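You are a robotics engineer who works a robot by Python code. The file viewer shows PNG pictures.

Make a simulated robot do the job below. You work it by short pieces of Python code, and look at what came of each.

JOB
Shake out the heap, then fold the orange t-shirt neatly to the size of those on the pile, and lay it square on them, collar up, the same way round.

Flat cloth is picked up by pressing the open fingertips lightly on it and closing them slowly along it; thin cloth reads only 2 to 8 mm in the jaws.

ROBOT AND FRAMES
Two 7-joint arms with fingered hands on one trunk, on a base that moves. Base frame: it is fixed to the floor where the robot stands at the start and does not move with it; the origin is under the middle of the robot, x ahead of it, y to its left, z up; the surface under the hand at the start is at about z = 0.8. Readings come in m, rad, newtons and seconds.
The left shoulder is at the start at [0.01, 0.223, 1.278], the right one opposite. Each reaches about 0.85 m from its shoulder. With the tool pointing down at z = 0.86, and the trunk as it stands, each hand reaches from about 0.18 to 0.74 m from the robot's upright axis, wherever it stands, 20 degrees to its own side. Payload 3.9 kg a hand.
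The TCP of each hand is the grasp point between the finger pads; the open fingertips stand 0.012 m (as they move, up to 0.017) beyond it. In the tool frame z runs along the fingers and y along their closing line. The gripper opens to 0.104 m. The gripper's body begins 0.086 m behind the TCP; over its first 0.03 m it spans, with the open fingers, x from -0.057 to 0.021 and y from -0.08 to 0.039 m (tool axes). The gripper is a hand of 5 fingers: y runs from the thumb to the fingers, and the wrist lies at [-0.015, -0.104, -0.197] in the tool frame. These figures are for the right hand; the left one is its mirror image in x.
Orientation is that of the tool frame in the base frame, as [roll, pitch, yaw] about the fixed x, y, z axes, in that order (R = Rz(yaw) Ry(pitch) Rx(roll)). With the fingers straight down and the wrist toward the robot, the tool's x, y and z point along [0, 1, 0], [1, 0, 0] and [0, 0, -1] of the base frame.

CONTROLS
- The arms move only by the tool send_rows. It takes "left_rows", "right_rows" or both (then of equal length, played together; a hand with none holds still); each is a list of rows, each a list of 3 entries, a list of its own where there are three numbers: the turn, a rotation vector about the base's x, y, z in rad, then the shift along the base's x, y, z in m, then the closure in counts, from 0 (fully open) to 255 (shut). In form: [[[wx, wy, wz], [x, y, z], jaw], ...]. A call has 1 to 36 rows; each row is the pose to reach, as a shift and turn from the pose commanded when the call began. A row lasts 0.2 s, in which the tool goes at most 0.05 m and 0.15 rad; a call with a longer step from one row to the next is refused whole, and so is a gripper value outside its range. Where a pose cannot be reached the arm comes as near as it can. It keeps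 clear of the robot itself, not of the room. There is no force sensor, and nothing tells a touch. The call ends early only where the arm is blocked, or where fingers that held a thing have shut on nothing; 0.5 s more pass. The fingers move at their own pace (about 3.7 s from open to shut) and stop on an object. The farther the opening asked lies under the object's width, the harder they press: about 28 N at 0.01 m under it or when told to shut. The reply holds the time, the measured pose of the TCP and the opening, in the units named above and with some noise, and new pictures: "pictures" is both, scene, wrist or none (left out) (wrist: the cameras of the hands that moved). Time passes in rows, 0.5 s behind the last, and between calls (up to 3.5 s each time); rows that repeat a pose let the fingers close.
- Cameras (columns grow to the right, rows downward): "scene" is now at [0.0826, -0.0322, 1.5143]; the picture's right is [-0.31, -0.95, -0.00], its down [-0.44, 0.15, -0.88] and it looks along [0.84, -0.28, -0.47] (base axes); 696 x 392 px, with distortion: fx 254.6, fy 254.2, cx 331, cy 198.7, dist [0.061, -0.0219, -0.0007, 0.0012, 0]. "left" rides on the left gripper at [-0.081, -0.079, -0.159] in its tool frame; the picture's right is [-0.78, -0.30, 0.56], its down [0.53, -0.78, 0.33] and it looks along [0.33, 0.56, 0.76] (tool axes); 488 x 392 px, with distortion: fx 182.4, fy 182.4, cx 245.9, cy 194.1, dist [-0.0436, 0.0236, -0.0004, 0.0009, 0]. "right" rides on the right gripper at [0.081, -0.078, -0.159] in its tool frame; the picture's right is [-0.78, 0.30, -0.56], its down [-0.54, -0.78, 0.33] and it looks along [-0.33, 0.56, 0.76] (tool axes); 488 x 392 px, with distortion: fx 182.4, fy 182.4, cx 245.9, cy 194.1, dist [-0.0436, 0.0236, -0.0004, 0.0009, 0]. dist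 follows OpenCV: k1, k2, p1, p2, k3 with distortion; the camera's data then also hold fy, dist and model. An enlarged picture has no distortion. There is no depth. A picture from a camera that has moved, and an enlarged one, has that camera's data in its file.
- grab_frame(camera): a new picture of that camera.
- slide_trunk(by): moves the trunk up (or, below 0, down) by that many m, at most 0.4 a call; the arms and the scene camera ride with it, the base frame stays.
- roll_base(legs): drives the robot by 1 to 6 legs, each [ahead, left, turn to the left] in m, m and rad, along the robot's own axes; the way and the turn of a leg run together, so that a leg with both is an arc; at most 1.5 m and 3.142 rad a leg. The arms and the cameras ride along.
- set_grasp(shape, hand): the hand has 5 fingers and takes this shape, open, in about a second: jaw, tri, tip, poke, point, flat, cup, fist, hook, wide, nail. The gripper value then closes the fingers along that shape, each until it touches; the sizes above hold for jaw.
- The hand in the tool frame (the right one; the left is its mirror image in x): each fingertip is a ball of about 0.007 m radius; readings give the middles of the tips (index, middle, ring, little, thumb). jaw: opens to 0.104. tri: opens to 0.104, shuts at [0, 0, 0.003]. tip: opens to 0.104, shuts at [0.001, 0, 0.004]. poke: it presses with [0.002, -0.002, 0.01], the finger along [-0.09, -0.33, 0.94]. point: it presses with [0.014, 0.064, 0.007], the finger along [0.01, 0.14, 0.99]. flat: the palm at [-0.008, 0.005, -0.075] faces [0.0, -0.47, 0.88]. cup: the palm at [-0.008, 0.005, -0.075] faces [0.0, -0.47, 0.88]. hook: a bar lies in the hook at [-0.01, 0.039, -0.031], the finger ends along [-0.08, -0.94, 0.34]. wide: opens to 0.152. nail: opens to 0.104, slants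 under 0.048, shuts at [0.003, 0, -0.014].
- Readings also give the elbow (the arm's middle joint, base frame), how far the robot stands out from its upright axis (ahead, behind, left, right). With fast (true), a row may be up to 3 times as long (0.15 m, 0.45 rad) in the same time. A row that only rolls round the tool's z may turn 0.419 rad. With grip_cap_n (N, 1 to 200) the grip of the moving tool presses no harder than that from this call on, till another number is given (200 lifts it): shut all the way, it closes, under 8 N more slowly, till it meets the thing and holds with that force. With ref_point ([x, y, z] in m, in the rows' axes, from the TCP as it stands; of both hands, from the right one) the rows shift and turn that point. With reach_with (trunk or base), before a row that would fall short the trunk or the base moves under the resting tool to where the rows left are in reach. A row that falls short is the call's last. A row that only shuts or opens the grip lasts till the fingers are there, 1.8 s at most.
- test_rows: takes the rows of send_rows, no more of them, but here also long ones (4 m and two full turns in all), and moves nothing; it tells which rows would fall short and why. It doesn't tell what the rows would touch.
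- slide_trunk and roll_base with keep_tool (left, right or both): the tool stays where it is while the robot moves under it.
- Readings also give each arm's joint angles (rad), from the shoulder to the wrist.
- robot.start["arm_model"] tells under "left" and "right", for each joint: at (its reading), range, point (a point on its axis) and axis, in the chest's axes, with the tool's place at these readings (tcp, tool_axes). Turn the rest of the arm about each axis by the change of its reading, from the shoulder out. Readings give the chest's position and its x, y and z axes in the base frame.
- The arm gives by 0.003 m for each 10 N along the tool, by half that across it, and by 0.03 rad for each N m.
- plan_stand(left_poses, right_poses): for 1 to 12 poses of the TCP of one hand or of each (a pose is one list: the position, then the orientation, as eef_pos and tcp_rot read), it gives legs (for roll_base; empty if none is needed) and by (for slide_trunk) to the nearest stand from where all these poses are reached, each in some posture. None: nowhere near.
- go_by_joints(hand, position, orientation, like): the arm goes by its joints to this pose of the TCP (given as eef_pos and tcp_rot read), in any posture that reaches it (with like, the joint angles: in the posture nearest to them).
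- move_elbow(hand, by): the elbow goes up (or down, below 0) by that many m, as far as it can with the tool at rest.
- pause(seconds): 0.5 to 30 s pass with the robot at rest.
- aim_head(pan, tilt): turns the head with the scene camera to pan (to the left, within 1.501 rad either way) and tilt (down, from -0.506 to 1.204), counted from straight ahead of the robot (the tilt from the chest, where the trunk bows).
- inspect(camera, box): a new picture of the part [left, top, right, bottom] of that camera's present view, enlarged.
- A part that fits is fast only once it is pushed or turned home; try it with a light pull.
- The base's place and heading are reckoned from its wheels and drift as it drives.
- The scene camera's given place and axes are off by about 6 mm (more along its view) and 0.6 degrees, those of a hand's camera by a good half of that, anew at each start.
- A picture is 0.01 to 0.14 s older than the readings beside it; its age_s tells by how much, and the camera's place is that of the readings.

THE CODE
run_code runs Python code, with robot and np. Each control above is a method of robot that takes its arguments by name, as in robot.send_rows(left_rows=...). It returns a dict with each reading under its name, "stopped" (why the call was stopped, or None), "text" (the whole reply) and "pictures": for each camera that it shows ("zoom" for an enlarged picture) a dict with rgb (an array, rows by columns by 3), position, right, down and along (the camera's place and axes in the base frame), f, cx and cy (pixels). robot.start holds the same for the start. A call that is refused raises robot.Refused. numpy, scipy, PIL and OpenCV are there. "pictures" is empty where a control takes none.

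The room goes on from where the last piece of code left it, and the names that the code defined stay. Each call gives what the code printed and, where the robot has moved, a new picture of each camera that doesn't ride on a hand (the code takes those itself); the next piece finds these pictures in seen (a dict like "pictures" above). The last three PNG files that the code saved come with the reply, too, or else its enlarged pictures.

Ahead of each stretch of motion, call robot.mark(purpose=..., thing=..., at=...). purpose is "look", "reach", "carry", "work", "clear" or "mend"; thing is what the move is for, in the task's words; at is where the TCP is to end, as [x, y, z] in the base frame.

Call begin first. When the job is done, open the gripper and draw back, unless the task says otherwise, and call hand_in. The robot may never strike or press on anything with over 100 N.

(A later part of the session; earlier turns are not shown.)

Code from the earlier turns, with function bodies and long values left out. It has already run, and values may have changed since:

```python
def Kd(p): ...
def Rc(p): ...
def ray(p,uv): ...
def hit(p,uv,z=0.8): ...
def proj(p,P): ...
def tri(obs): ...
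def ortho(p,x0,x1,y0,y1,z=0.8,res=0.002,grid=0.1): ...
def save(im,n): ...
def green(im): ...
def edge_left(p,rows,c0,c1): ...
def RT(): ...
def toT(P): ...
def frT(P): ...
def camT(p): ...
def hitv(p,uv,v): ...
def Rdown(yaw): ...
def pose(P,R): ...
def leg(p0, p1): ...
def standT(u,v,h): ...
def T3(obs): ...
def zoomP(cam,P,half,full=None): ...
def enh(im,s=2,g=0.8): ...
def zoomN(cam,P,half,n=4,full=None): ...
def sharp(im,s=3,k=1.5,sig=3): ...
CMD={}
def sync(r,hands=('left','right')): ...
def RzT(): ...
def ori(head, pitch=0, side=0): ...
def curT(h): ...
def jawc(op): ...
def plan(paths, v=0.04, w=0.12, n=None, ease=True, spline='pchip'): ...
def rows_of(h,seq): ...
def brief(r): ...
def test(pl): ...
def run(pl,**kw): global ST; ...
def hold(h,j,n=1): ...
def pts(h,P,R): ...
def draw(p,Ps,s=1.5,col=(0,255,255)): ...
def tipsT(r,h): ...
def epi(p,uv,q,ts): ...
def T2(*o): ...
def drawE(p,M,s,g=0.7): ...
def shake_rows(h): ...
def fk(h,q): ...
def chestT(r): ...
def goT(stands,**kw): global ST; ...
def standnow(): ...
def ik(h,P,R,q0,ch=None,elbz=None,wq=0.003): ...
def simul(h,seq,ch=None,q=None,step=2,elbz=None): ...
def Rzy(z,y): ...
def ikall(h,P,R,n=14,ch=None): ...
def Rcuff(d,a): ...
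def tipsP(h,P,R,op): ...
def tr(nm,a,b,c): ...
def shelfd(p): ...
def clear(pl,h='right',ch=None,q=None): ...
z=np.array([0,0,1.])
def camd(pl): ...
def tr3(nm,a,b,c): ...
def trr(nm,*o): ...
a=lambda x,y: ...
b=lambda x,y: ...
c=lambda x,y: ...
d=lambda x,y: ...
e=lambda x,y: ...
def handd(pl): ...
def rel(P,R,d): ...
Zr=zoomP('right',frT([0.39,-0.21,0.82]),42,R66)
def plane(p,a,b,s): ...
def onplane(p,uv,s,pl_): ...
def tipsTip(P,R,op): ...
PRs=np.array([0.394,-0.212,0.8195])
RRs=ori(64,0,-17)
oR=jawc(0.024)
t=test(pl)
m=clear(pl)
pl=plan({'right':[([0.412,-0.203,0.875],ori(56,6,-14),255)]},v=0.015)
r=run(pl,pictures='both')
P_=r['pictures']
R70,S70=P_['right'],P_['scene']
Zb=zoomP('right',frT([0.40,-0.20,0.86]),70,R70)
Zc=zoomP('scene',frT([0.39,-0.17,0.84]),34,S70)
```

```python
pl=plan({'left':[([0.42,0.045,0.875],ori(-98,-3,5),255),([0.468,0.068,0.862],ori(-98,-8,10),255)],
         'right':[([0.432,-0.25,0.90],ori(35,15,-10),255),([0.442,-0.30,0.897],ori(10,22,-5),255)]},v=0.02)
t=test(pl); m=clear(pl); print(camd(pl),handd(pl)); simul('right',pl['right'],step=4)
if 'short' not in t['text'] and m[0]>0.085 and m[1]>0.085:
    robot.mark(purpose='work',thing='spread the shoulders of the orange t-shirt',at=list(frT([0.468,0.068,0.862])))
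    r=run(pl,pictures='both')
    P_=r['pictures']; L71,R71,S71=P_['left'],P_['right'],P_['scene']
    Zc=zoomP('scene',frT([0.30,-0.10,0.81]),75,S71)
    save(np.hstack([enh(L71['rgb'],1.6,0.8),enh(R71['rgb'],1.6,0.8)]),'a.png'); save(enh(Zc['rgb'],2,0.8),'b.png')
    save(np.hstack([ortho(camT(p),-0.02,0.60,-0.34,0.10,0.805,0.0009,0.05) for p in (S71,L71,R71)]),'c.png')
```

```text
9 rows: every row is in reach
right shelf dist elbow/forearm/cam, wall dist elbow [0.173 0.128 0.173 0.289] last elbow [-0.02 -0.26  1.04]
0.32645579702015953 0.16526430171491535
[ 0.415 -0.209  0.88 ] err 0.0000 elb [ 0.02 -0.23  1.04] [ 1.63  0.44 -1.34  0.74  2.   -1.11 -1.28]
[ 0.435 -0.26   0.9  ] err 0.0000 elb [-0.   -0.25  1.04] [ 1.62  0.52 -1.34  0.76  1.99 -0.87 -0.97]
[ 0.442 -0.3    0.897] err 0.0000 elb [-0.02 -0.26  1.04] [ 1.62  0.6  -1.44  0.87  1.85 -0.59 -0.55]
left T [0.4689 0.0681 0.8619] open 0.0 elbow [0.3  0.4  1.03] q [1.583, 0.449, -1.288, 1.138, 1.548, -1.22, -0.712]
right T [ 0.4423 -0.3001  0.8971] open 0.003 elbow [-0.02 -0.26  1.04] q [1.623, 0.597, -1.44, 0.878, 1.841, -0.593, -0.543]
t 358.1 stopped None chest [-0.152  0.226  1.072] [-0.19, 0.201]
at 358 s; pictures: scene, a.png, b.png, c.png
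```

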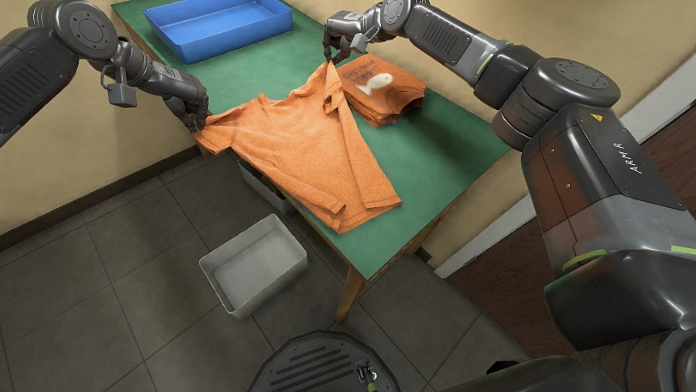

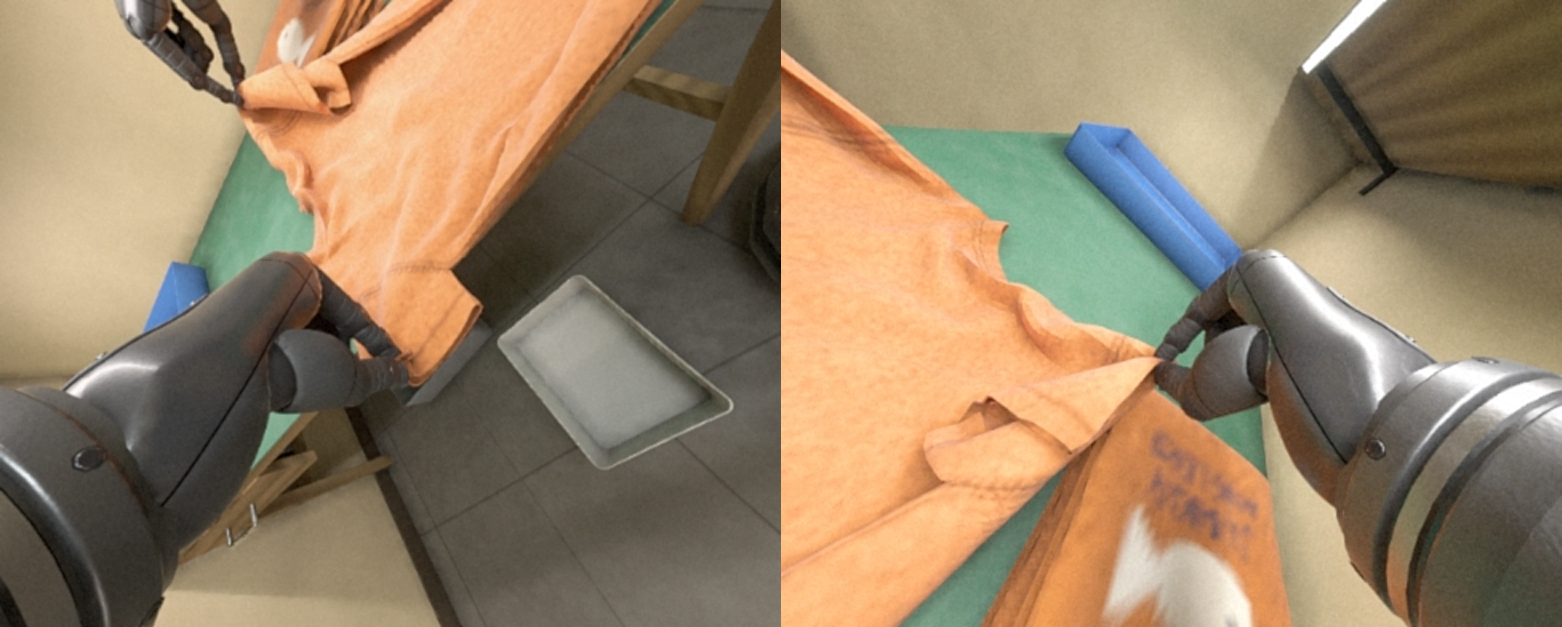

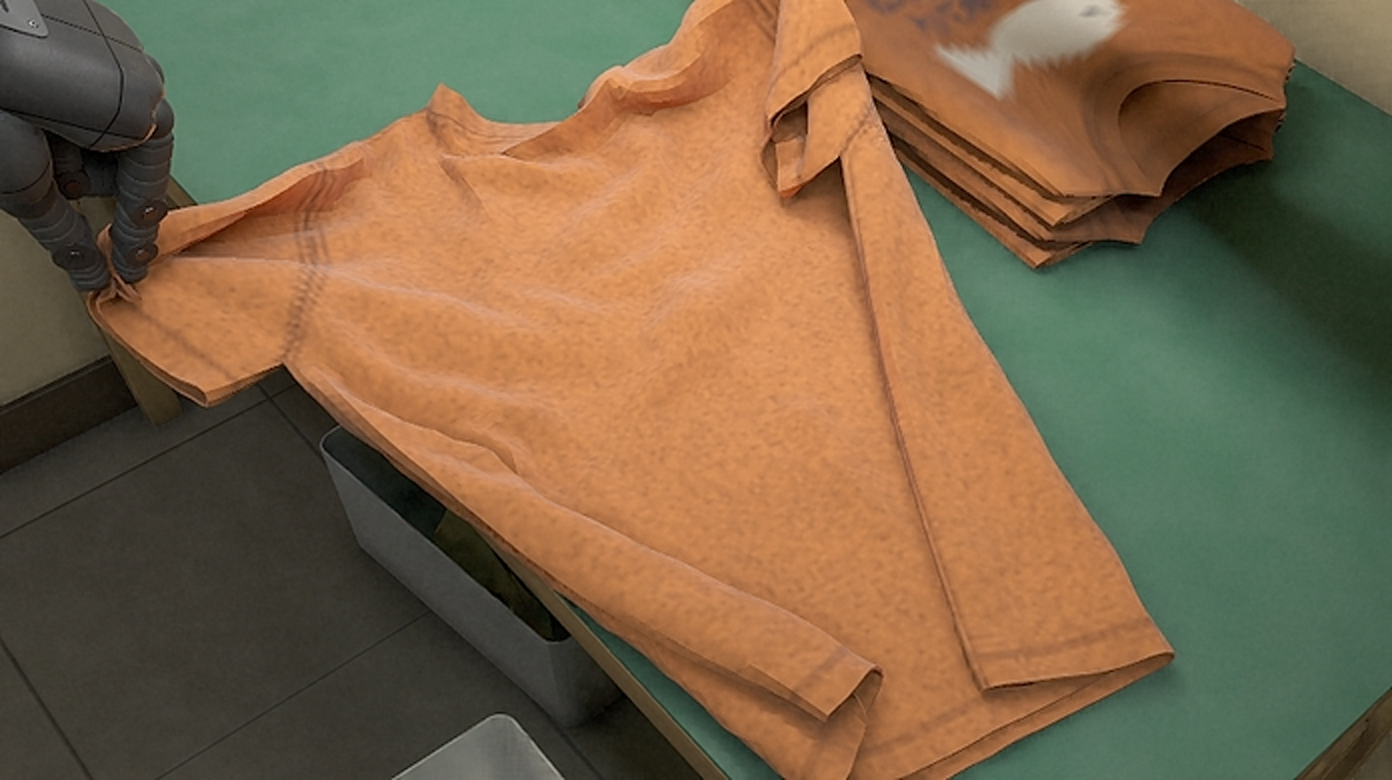

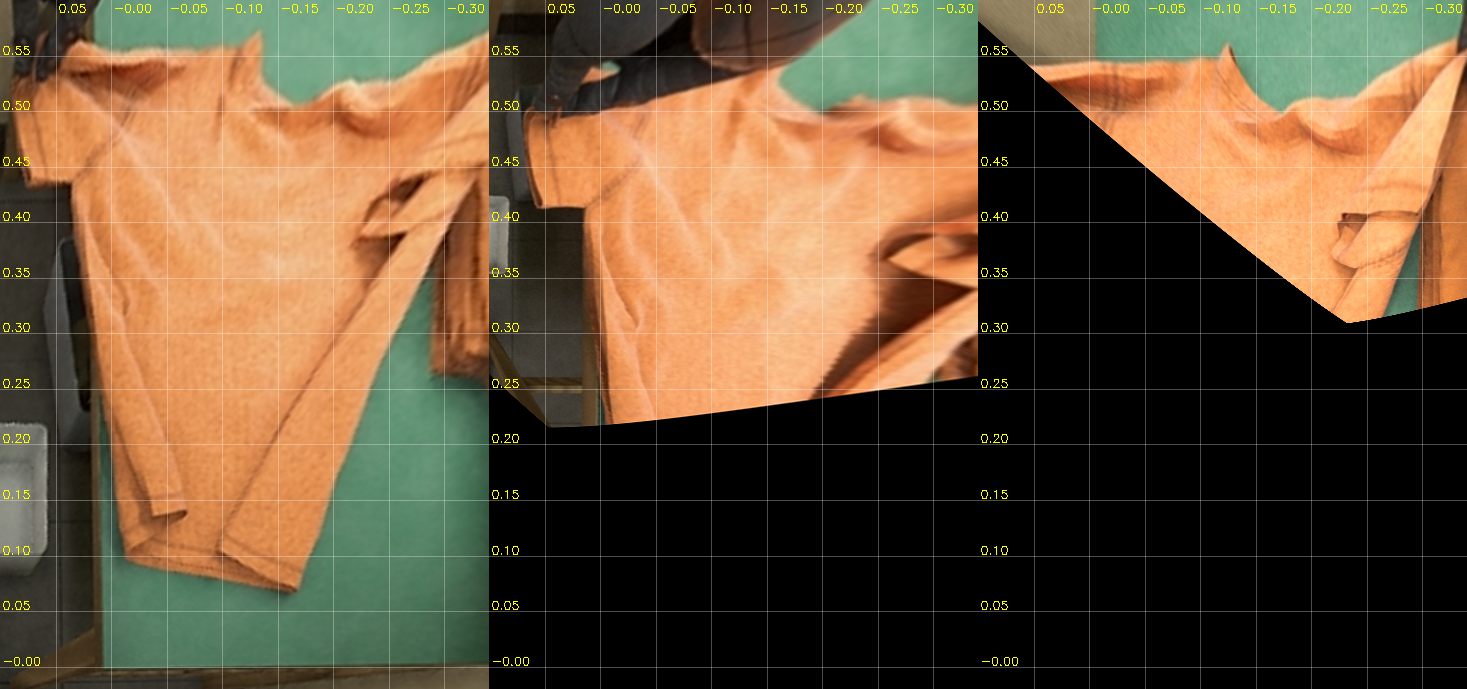

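```python
pl=plan({'right':[([0.47,-0.308,0.893],ori(8,28,-5),255)]},v=0.015)
t=test(pl); m=clear(pl)
if 'short' not in t['text'] and m[0]>0.085 and m[1]>0.085:
    robot.mark(purpose='work',thing='right flap of the orange t-shirt',at=list(frT([0.47,-0.308,0.893])))
    r=run(pl,pictures='both')
    P_=r['pictures']; R72,S72=P_['right'],P_['scene']; L72=robot.grab_frame(camera='left')['pictures']['left']
    Zc=zoomP('scene',frT([0.44,-0.19,0.83]),42,S72); Zb=zoomP('right',frT([0.45,-0.22,0.83]),80,R72); Za=zoomP('left',frT([0.47,-0.22,0.83]),50,L72)
    save(np.hstack([enh(Za['rgb'],1.6,0.9),enh(Zb['rgb'],1.6,0.9)]),'a.png'); save(enh(Zc['rgb'],2,0.8),'b.png')
    save(np.hstack([ortho(camT(p),-0.02,0.60,-0.34,0.10,0.805,0.0009,0.05) for p in (S72,L72,R72)]),'c.png')
```

```text
4 rows: every row is in reach
right shelf dist elbow/forearm/cam, wall dist elbow [0.184 0.154 0.186 0.292] last elbow [-0.   -0.24  1.02]
left T [0.4686 0.068  0.8619] open 0.0 elbow [0.3  0.4  1.03] q [1.583, 0.45, -1.288, 1.14, 1.548, -1.22, -0.712]
right T [ 0.471  -0.3078  0.8922] open 0.003 elbow [-0.01 -0.24  1.02] q [1.555, 0.515, -1.33, 0.737, 1.902, -0.515, -0.693]
t 359.9 stopped None chest [-0.152  0.226  1.072] [-0.19, 0.201]
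at 360 s; pictures: scene, a.png, b.png, c.png
```

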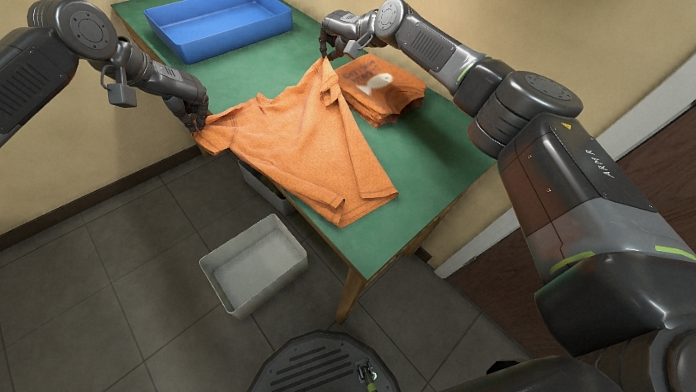

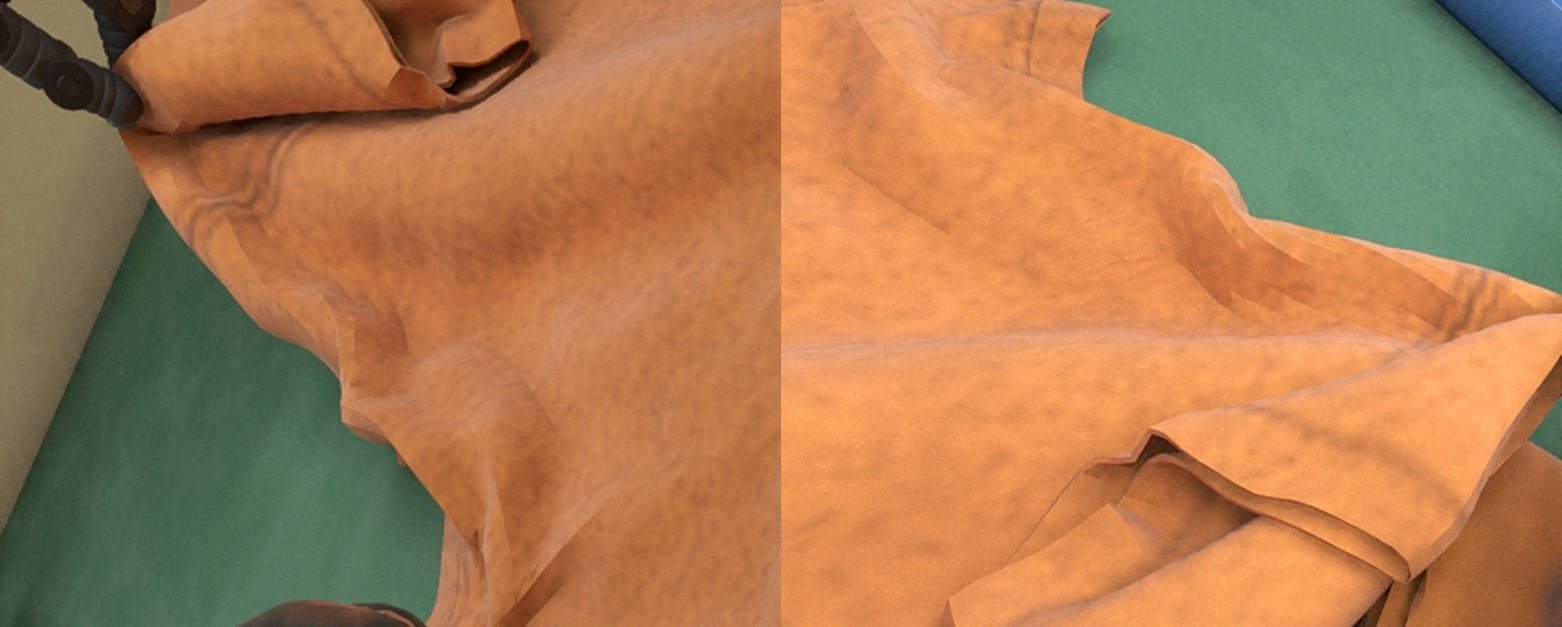

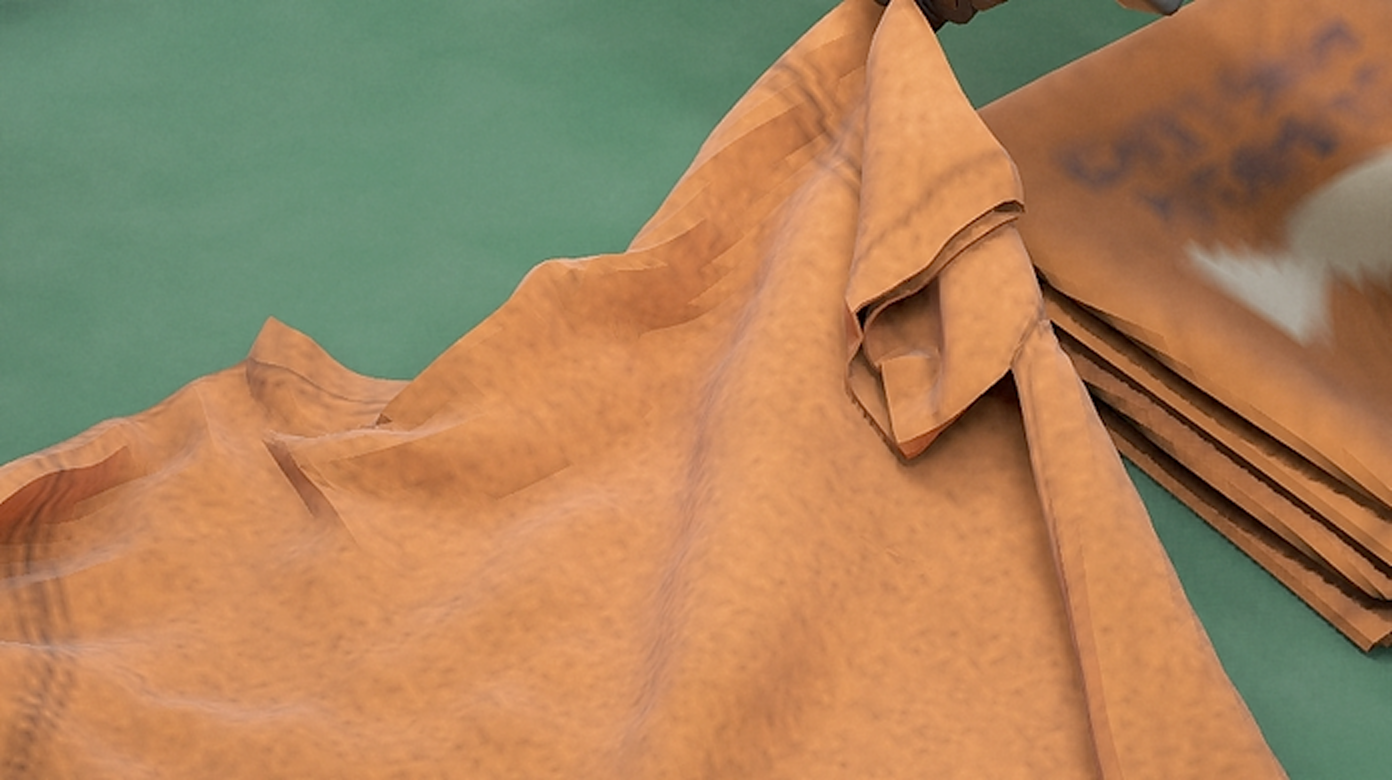

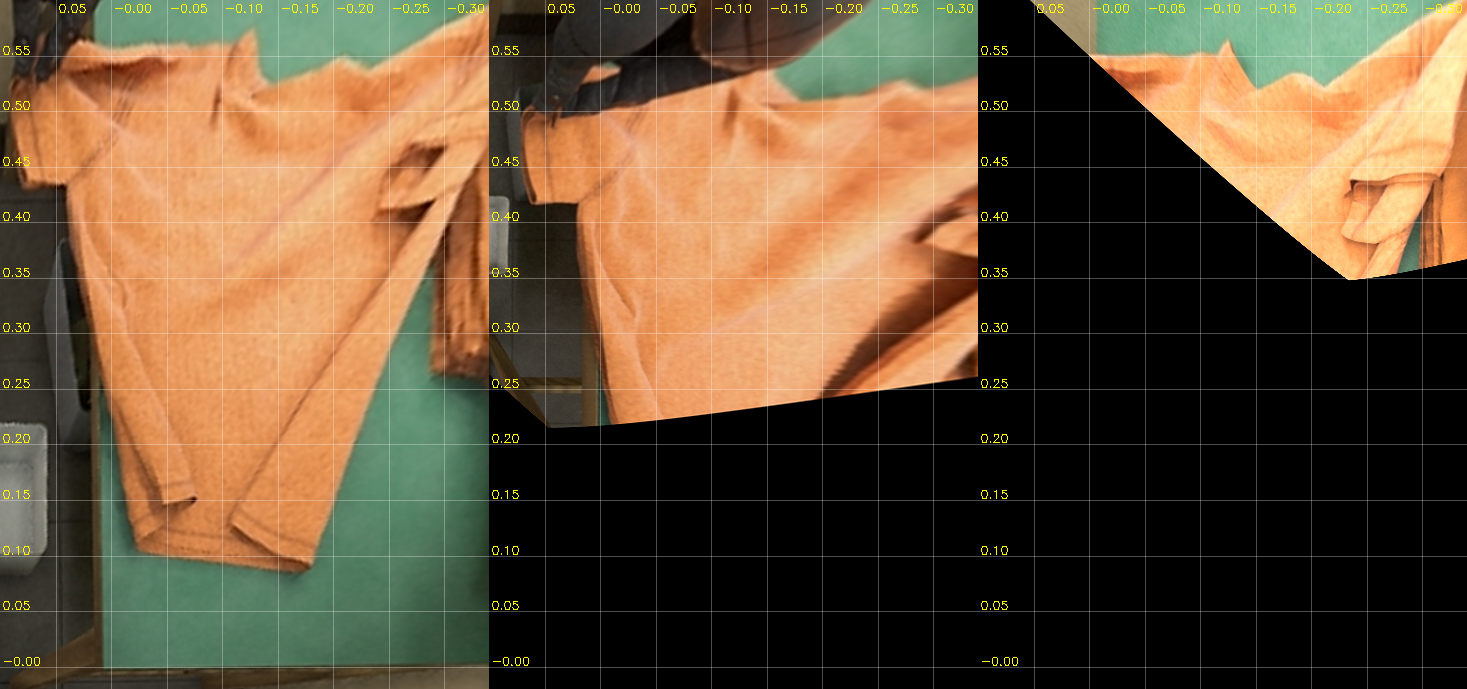

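```python
pl=plan({'right':[([0.478,-0.262,0.895],ori(8,24,-3),255),([0.486,-0.215,0.876],ori(8,20,0),255),([0.491,-0.185,0.842],ori(8,18,3),255)]},v=0.02)
t=test(pl); m=clear(pl); simul('right',pl['right'],step=4)
if 'short' not in t['text'] and m[0]>0.085 and m[1]>0.085:
    robot.mark(purpose='work',thing='right flap of the orange t-shirt',at=list(frT([0.491,-0.185,0.842])))
    r=run(pl,pictures='both')
    P_=r['pictures']; R73,S73=P_['right'],P_['scene']; L73=robot.grab_frame(camera='left')['pictures']['left']
    Zc=zoomP('scene',frT([0.40,-0.17,0.82]),50,S73); Zb=zoomP('right',frT([0.45,-0.20,0.83]),85,R73); Za=zoomP('left',frT([0.45,-0.20,0.83]),55,L73)
    save(np.hstack([enh(Za['rgb'],1.6,0.9),enh(Zb['rgb'],1.6,0.9)]),'a.png'); save(enh(Zc['rgb'],2,0.8),'b.png')
    save(np.hstack([ortho(camT(p),-0.02,0.60,-0.34,0.10,0.805,0.0009,0.05) for p in (S73,L73,R73)]),'c.png')
```

```text
9 rows: every row is in reach
right shelf dist elbow/forearm/cam, wall dist elbow [0.178 0.153 0.189 0.306] last elbow [ 0.04 -0.21  1.02]
[ 0.472 -0.298  0.894] err 0.0000 elb [-0.   -0.24  1.03] [ 1.57  0.51 -1.35  0.76  1.88 -0.52 -0.65]
[ 0.484 -0.226  0.883] err 0.0000 elb [ 0.02 -0.23  1.04] [ 1.63  0.44 -1.5   0.82  1.77 -0.55 -0.35]
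[ 0.491 -0.185  0.842] err 0.0000 elb [ 0.04 -0.21  1.02] [ 1.58  0.35 -1.51  0.76  1.8  -0.56 -0.34]
left T [0.4688 0.0683 0.8618] open 0.0 elbow [0.3  0.4  1.03] q [1.583, 0.45, -1.288, 1.14, 1.548, -1.222, -0.71]
right T [ 0.4921 -0.1845  0.8413] open 0.003 elbow [ 0.03 -0.21  1.03] q [1.583, 0.351, -1.517, 0.763, 1.796, -0.557, -0.333]
t 366.2 stopped None chest [-0.152  0.226  1.072] [-0.19, 0.201]
at 366 s; pictures: scene, a.png, b.png, c.png
```

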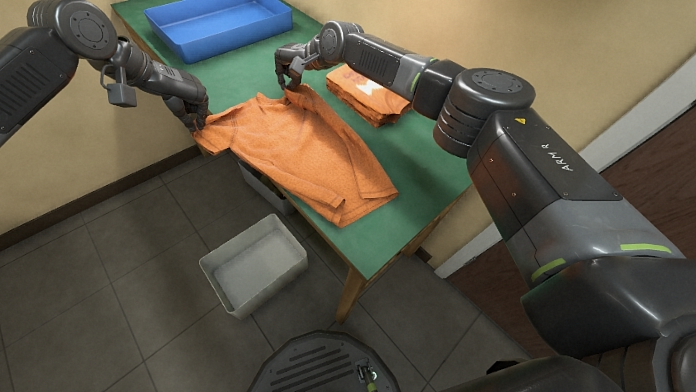

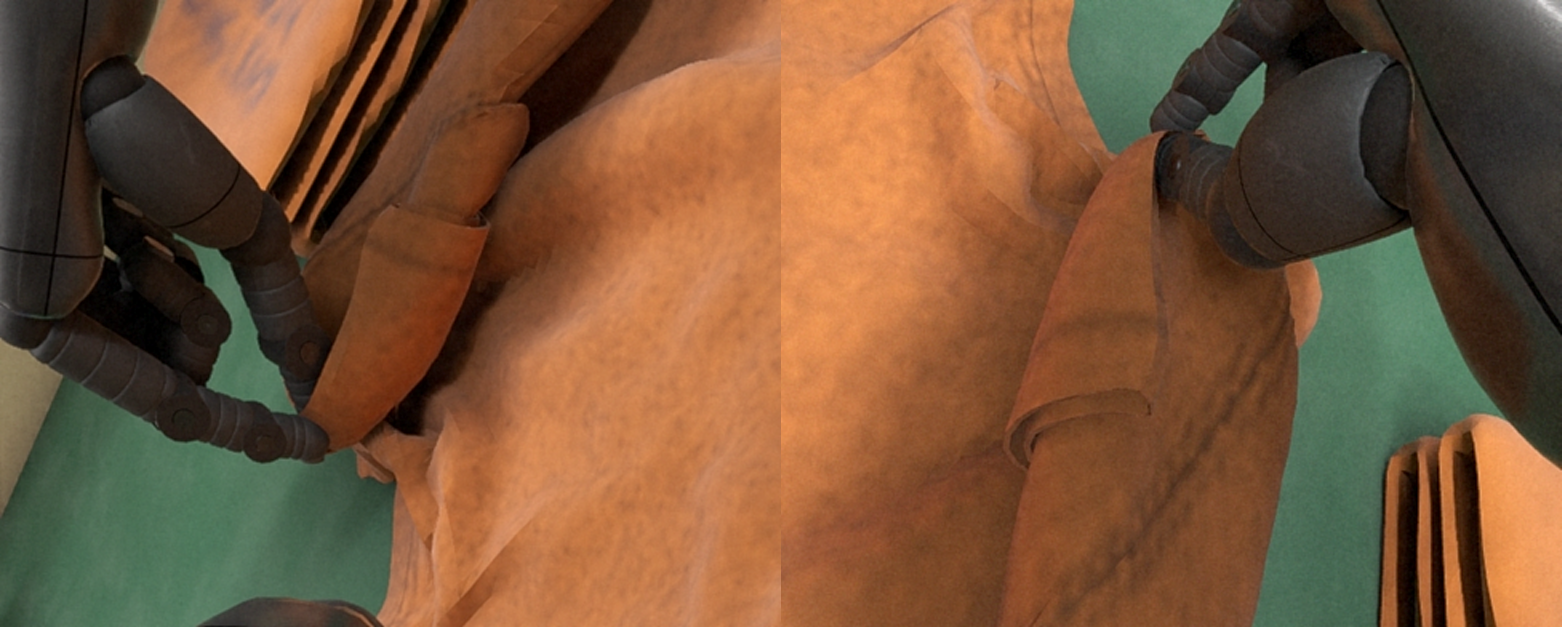

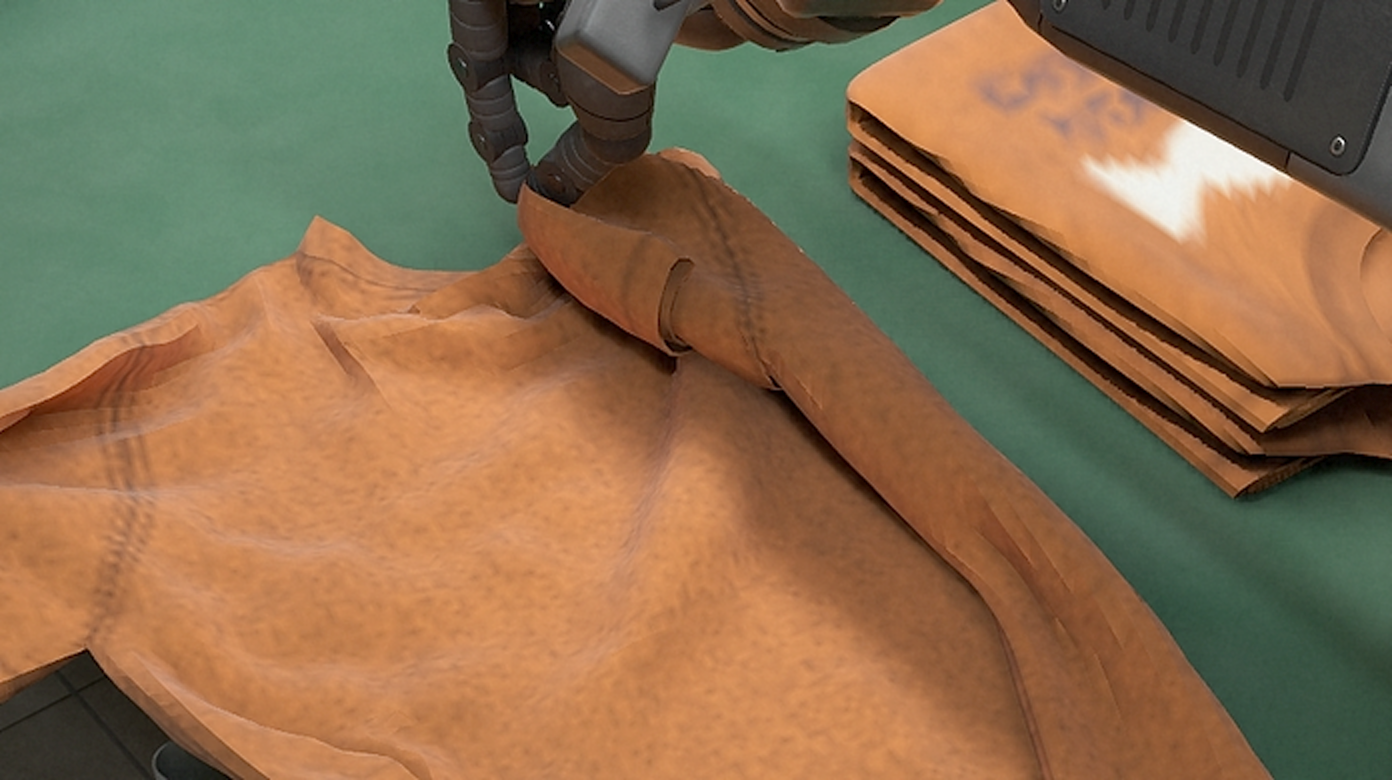

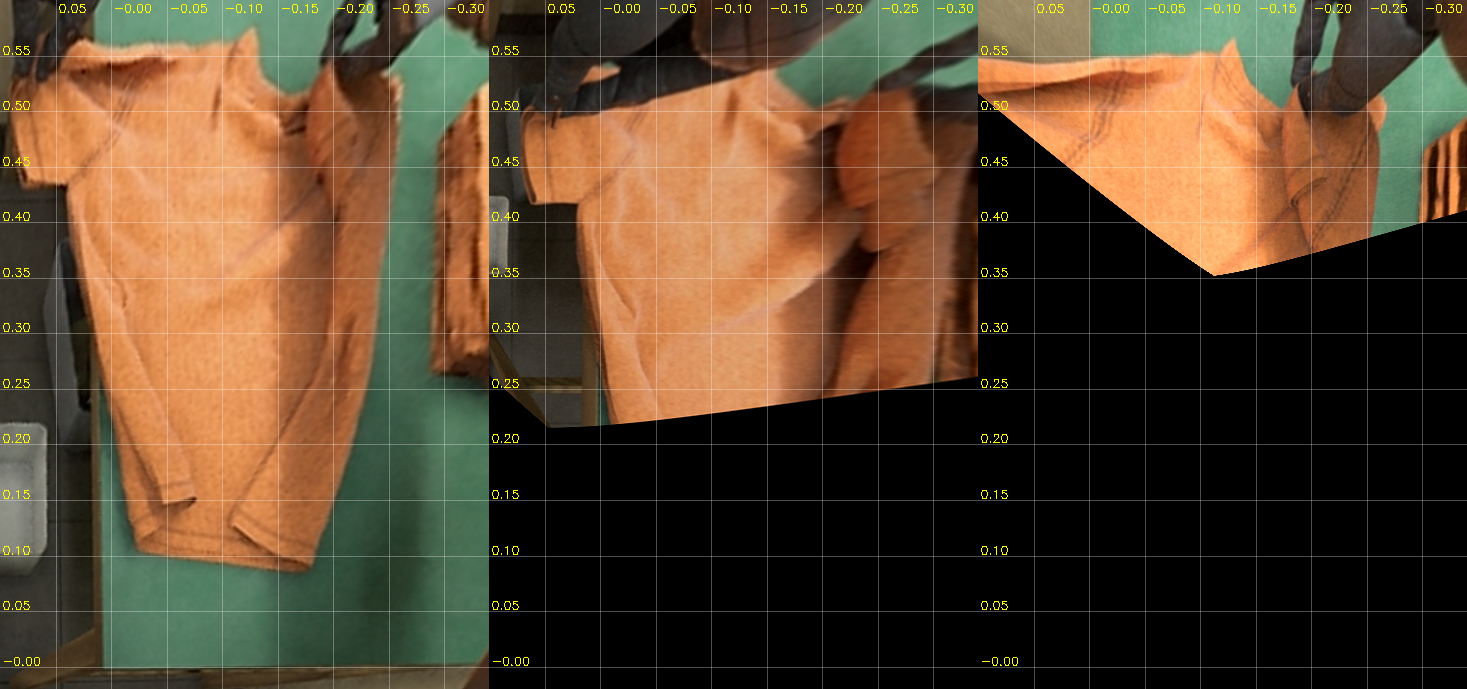

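```python
robot.mark(purpose='reach',thing='right cuff of the orange t-shirt',at=list(frT([0.445,-0.195,0.875])))
o=jawc(0.03); R0=ori(8,18,3)
r=run({'right':[([0.492,-0.184,0.840],R0,jawc(0.008)),([0.494,-0.184,0.841],R0,jawc(0.016)),([0.496,-0.184,0.845],R0,jawc(0.023)),([0.497,-0.184,0.853],R0,o),([0.495,-0.185,0.864],R0,o),([0.485,-0.187,0.876],ori(12,15,0),o),([0.468,-0.19,0.882],ori(18,12,-3),o),([0.455,-0.193,0.882],ori(24,9,-6),o)]},pictures='both')
P_=r['pictures']; R74,S74=P_['right'],P_['scene']; L74=robot.grab_frame(camera='left')['pictures']['left']
Zc=zoomP('scene',frT([0.44,-0.19,0.82]),26,S74); Zb=zoomP('right',frT([0.44,-0.20,0.83]),60,R74); Za=zoomP('left',frT([0.44,-0.20,0.83]),36,L74)
save(np.hstack([enh(Za['rgb'],1.6,0.7),enh(Zb['rgb'],1.6,0.8)]),'a.png'); save(enh(Zc['rgb'],2,0.8),'b.png')
```

```text
left T [0.4689 0.0684 0.8617] open 0.0 elbow [0.3  0.4  1.03] q [1.583, 0.45, -1.286, 1.14, 1.548, -1.222, -0.712]
right T [ 0.4555 -0.1924  0.8826] open 0.0312 elbow [ 0.03 -0.22  1.06] q [1.696, 0.396, -1.527, 0.817, 1.838, -0.824, -0.572]
t 368.4 stopped None chest [-0.152  0.226  1.072] [-0.19, 0.201]
at 368 s; pictures: scene, a.png, b.png
```

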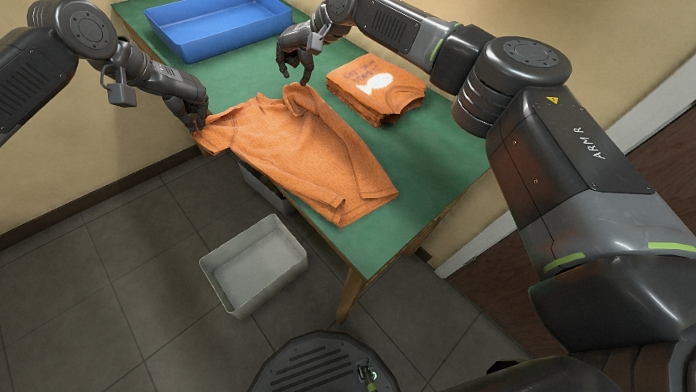

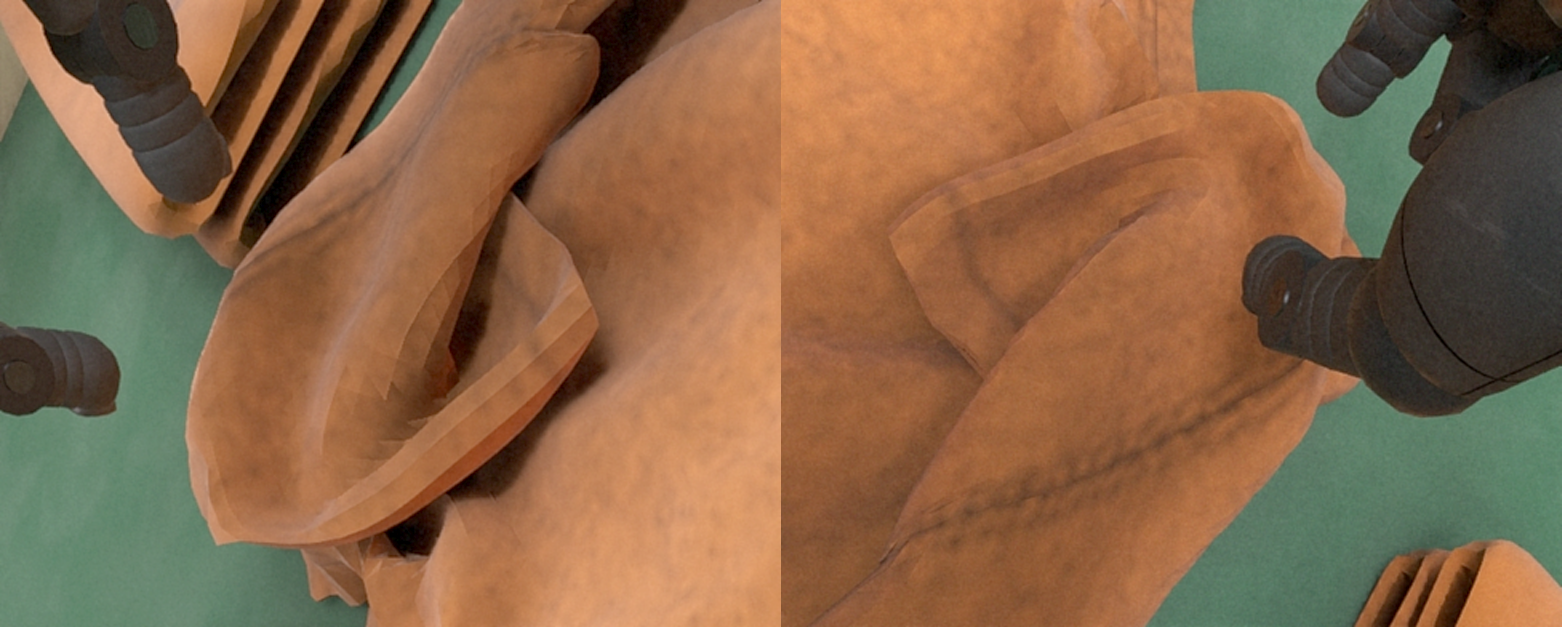

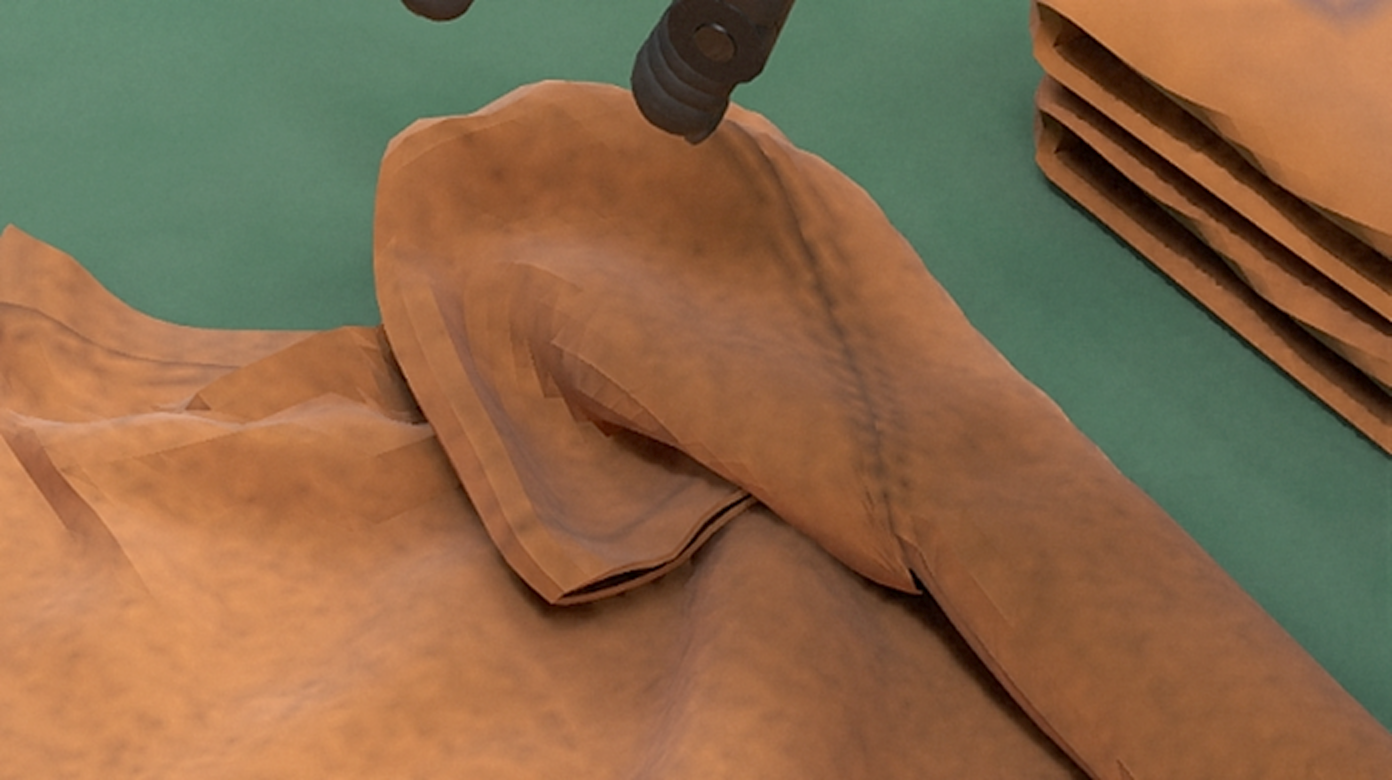

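```python
print(T2((Za,(598,320),1.6),(Zb,(890-781,235),1.6)),T2((Zc,(555,603),2),(Zb,(890-781,235),1.6)))
print(T2((Za,(218,542),1.6),(Zb,(1295-781,115),1.6)),T2((Zc,(385,150),2),(Zb,(1295-781,115),1.6)))
for uv in [(890,235),(940,190),(1050,145),(1180,95),(1290,105),(930,320),(985,378),(895,548),(1345,380),(1230,530)]: print(uv,[toT(hit(Zb,np.array([uv[0]-781,uv[1]])/1.6,zz))[0].round(3) for zz in (0.808,0.816,0.824)])
```

```text
(array([ 0.4067, -0.1479,  0.8217]), array([0.0017, 0.0017])) (array([ 0.4135, -0.1442,  0.8115]), array([0.0054, 0.0054]))
(array([ 0.4956, -0.1844,  0.8466]), array([0.0031, 0.0031])) (array([ 0.5295, -0.1891,  0.815 ]), array([0.0058, 0.0058]))
(890, 235) [array([ 0.411, -0.148,  0.808]), array([ 0.407, -0.148,  0.816]), array([ 0.404, -0.148,  0.824])]
(940, 190) [array([ 0.425, -0.146,  0.808]), array([ 0.421, -0.146,  0.816]), array([ 0.417, -0.146,  0.824])]
(1050, 145) [array([ 0.454, -0.153,  0.808]), array([ 0.449, -0.153,  0.816]), array([ 0.444, -0.153,  0.824])]
(1180, 95) [array([ 0.497, -0.164,  0.808]), array([ 0.49 , -0.164,  0.816]), array([ 0.483, -0.163,  0.824])]
(1290, 105) [array([ 0.53 , -0.189,  0.808]), array([ 0.522, -0.187,  0.816]), array([ 0.514, -0.186,  0.824])]
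(930, 320) [array([ 0.406, -0.167,  0.808]), array([ 0.403, -0.167,  0.816]), array([ 0.4  , -0.166,  0.824])]
(985, 378) [array([ 0.408, -0.185,  0.808]), array([ 0.404, -0.183,  0.816]), array([ 0.401, -0.182,  0.824])]
(895, 548) [array([ 0.376, -0.197,  0.808]), array([ 0.374, -0.195,  0.816]), array([ 0.372, -0.193,  0.824])]
(1345, 380) [array([ 0.483, -0.258,  0.808]), array([ 0.477, -0.253,  0.816]), array([ 0.471, -0.249,  0.824])]
(1230, 530) [array([ 0.43 , -0.253,  0.808]), array([ 0.426, -0.249,  0.816]), array([ 0.421, -0.245,  0.824])]
at 368 s; pictures: none, as the robot has not moved
```

```python
PRs=np.array([0.419,-0.152,0.8175]); RRs=ori(68,0,-15); o=jawc(0.028)
pl=plan({'right':[([0.43,-0.165,0.868],ori(55,3,-12),o),(PRs+0.025*z,RRs,o),(PRs,RRs,o)]},v=0.015,w=0.1)
t=test(pl); m=clear(pl)
if 'short' not in t['text'] and m[0]>0.085 and m[1]>0.085:
    robot.mark(purpose='reach',thing='right cuff of the orange t-shirt',at=list(frT(PRs)))
    r=run(pl,pictures='both')
    P_=r['pictures']; R75,S75=P_['right'],P_['scene']
    Zb=zoomP('right',frT(PRs),40,R75); Zc=zoomP('scene',frT([0.42,-0.16,0.82]),18,S75)
    save(enh(Zb['rgb'],2,0.8),'a.png'); save(enh(Zc['rgb'],2,0.8),'b.png'); print(tipsT(r,'right')[[0,4]])
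```

```text
12 rows: every row is in reach
right shelf dist elbow/forearm/cam, wall dist elbow [0.162 0.128 0.191 0.331] last elbow [ 0.05 -0.19  1.03]
left T [0.4689 0.0685 0.8617] open 0.0 elbow [0.3  0.4  1.03] q [1.581, 0.449, -1.288, 1.138, 1.548, -1.22, -0.712]
right T [ 0.4194 -0.1517  0.8174] open 0.0286 elbow [ 0.04 -0.19  1.03] q [1.573, 0.3, -1.395, 0.668, 1.969, -1.155, -1.475]
t 372.0 stopped None chest [-0.152  0.227  1.073] [-0.19, 0.201]
[[ 0.4279 -0.1334  0.8137]
 [ 0.412  -0.1742  0.8145]]
at 372 s; pictures: scene, a.png, b.png
```

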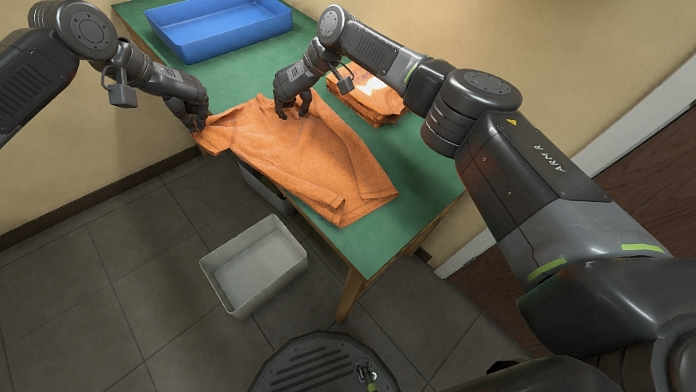

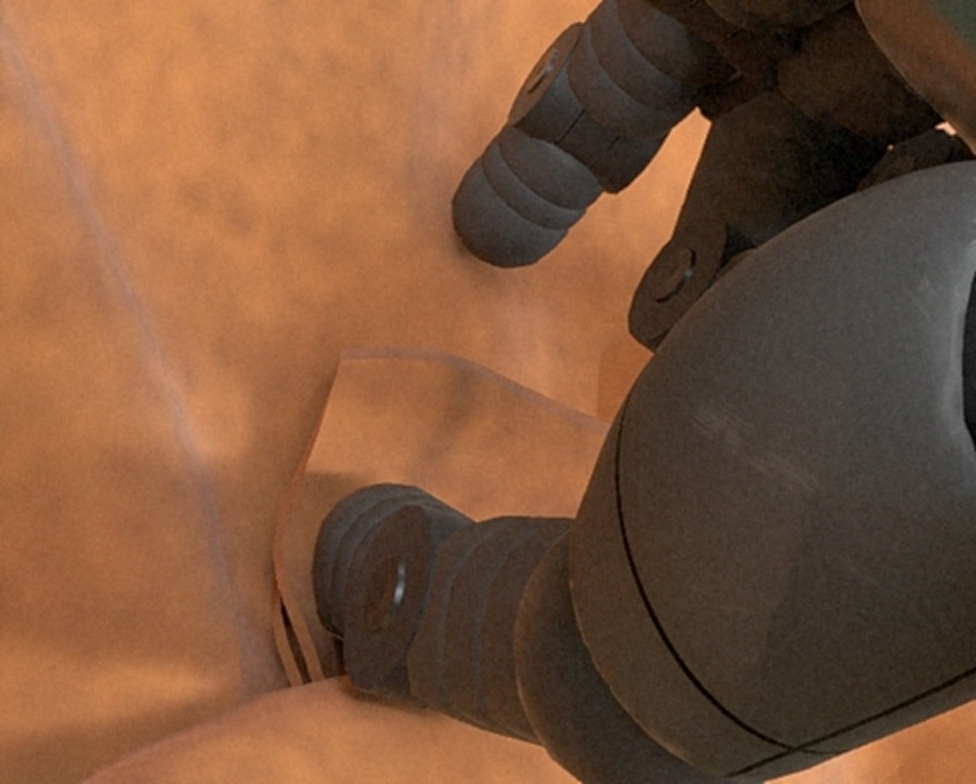

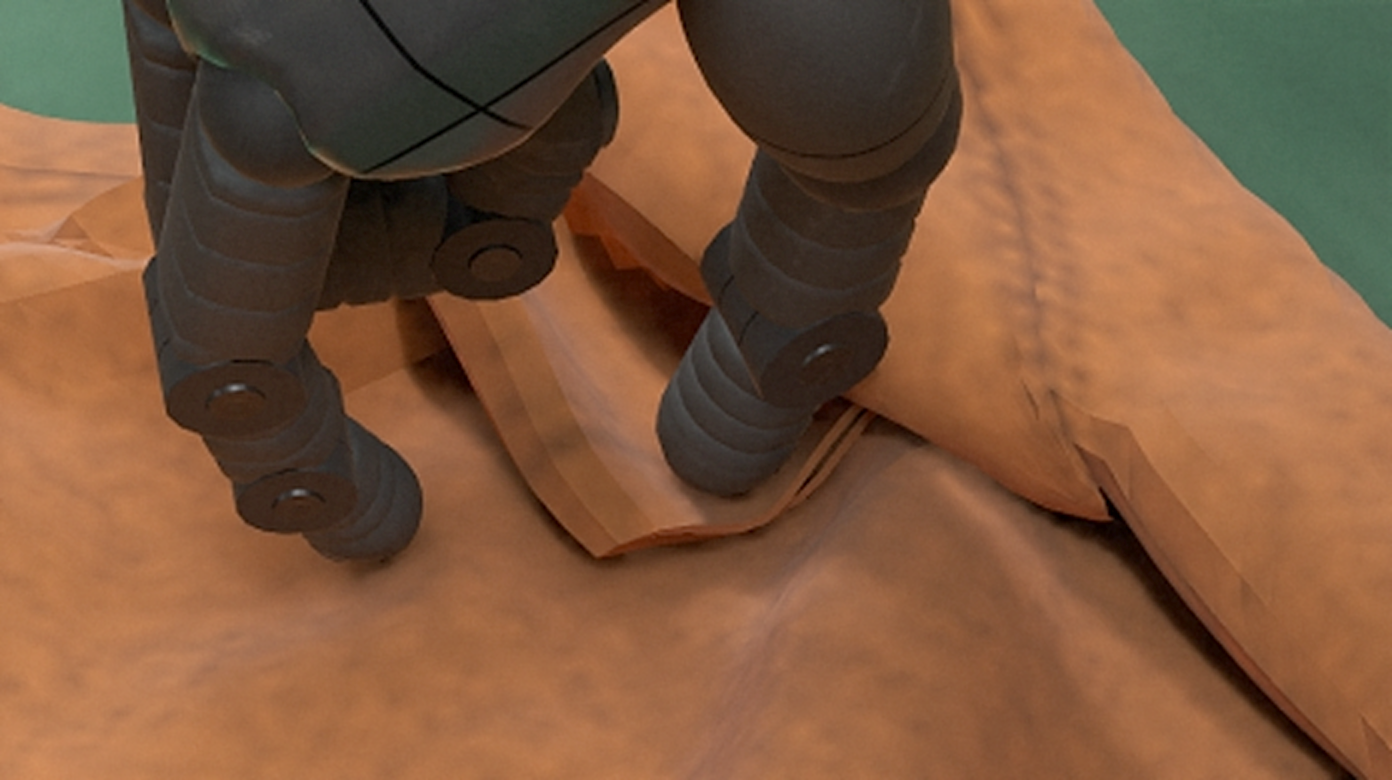

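```python
print(CMD)
print(curT('right'), curT('left'))
s=robot.grab_frame(camera='scene')['pictures']['scene']
pr=robot.grab_frame(camera='right')['pictures']['right']
pl_=robot.grab_frame(camera='left')['pictures']['left']
save(enh(s['rgb'],2,1.0),'a.png'); save(enh(pr['rgb'],2,1.0),'b.png'); save(enh(pl_['rgb'],2,1.0),'c.png')
```

```text
{'left': [array([ 0.8343, -0.1236,  0.862 ]), Rotation.from_matrix(array([[ 0.8649, -0.4526,  0.2171],
                            [-0.4716, -0.8808,  0.0426],
                            [ 0.172 , -0.1392, -0.9752]])), 255.0], 'right': [array([ 0.7157, -0.3153,  0.8175]), Rotation.from_matrix(array([[-0.7268,  0.6586,  0.1948],
                            [ 0.6362,  0.7525, -0.1705],
                            [-0.2588,  0.    , -0.9659]])), 186.34615384615384]}
(array([ 0.419 , -0.152 ,  0.8175]), Rotation.from_matrix(array([[-0.8956,  0.3746,  0.24  ],
                            [ 0.3618,  0.9272, -0.097 ],
                            [-0.2588,  0.    , -0.9659]])), 186.34615384615384) (array([0.468, 0.068, 0.862]), Rotation.from_matrix(array([[ 0.9719, -0.1378,  0.191 ],
                            [-0.161 , -0.9806,  0.1116],
                            [ 0.172 , -0.1392, -0.9752]])), 255.0)
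at 372 s; pictures: a.png, b.png, c.png
```

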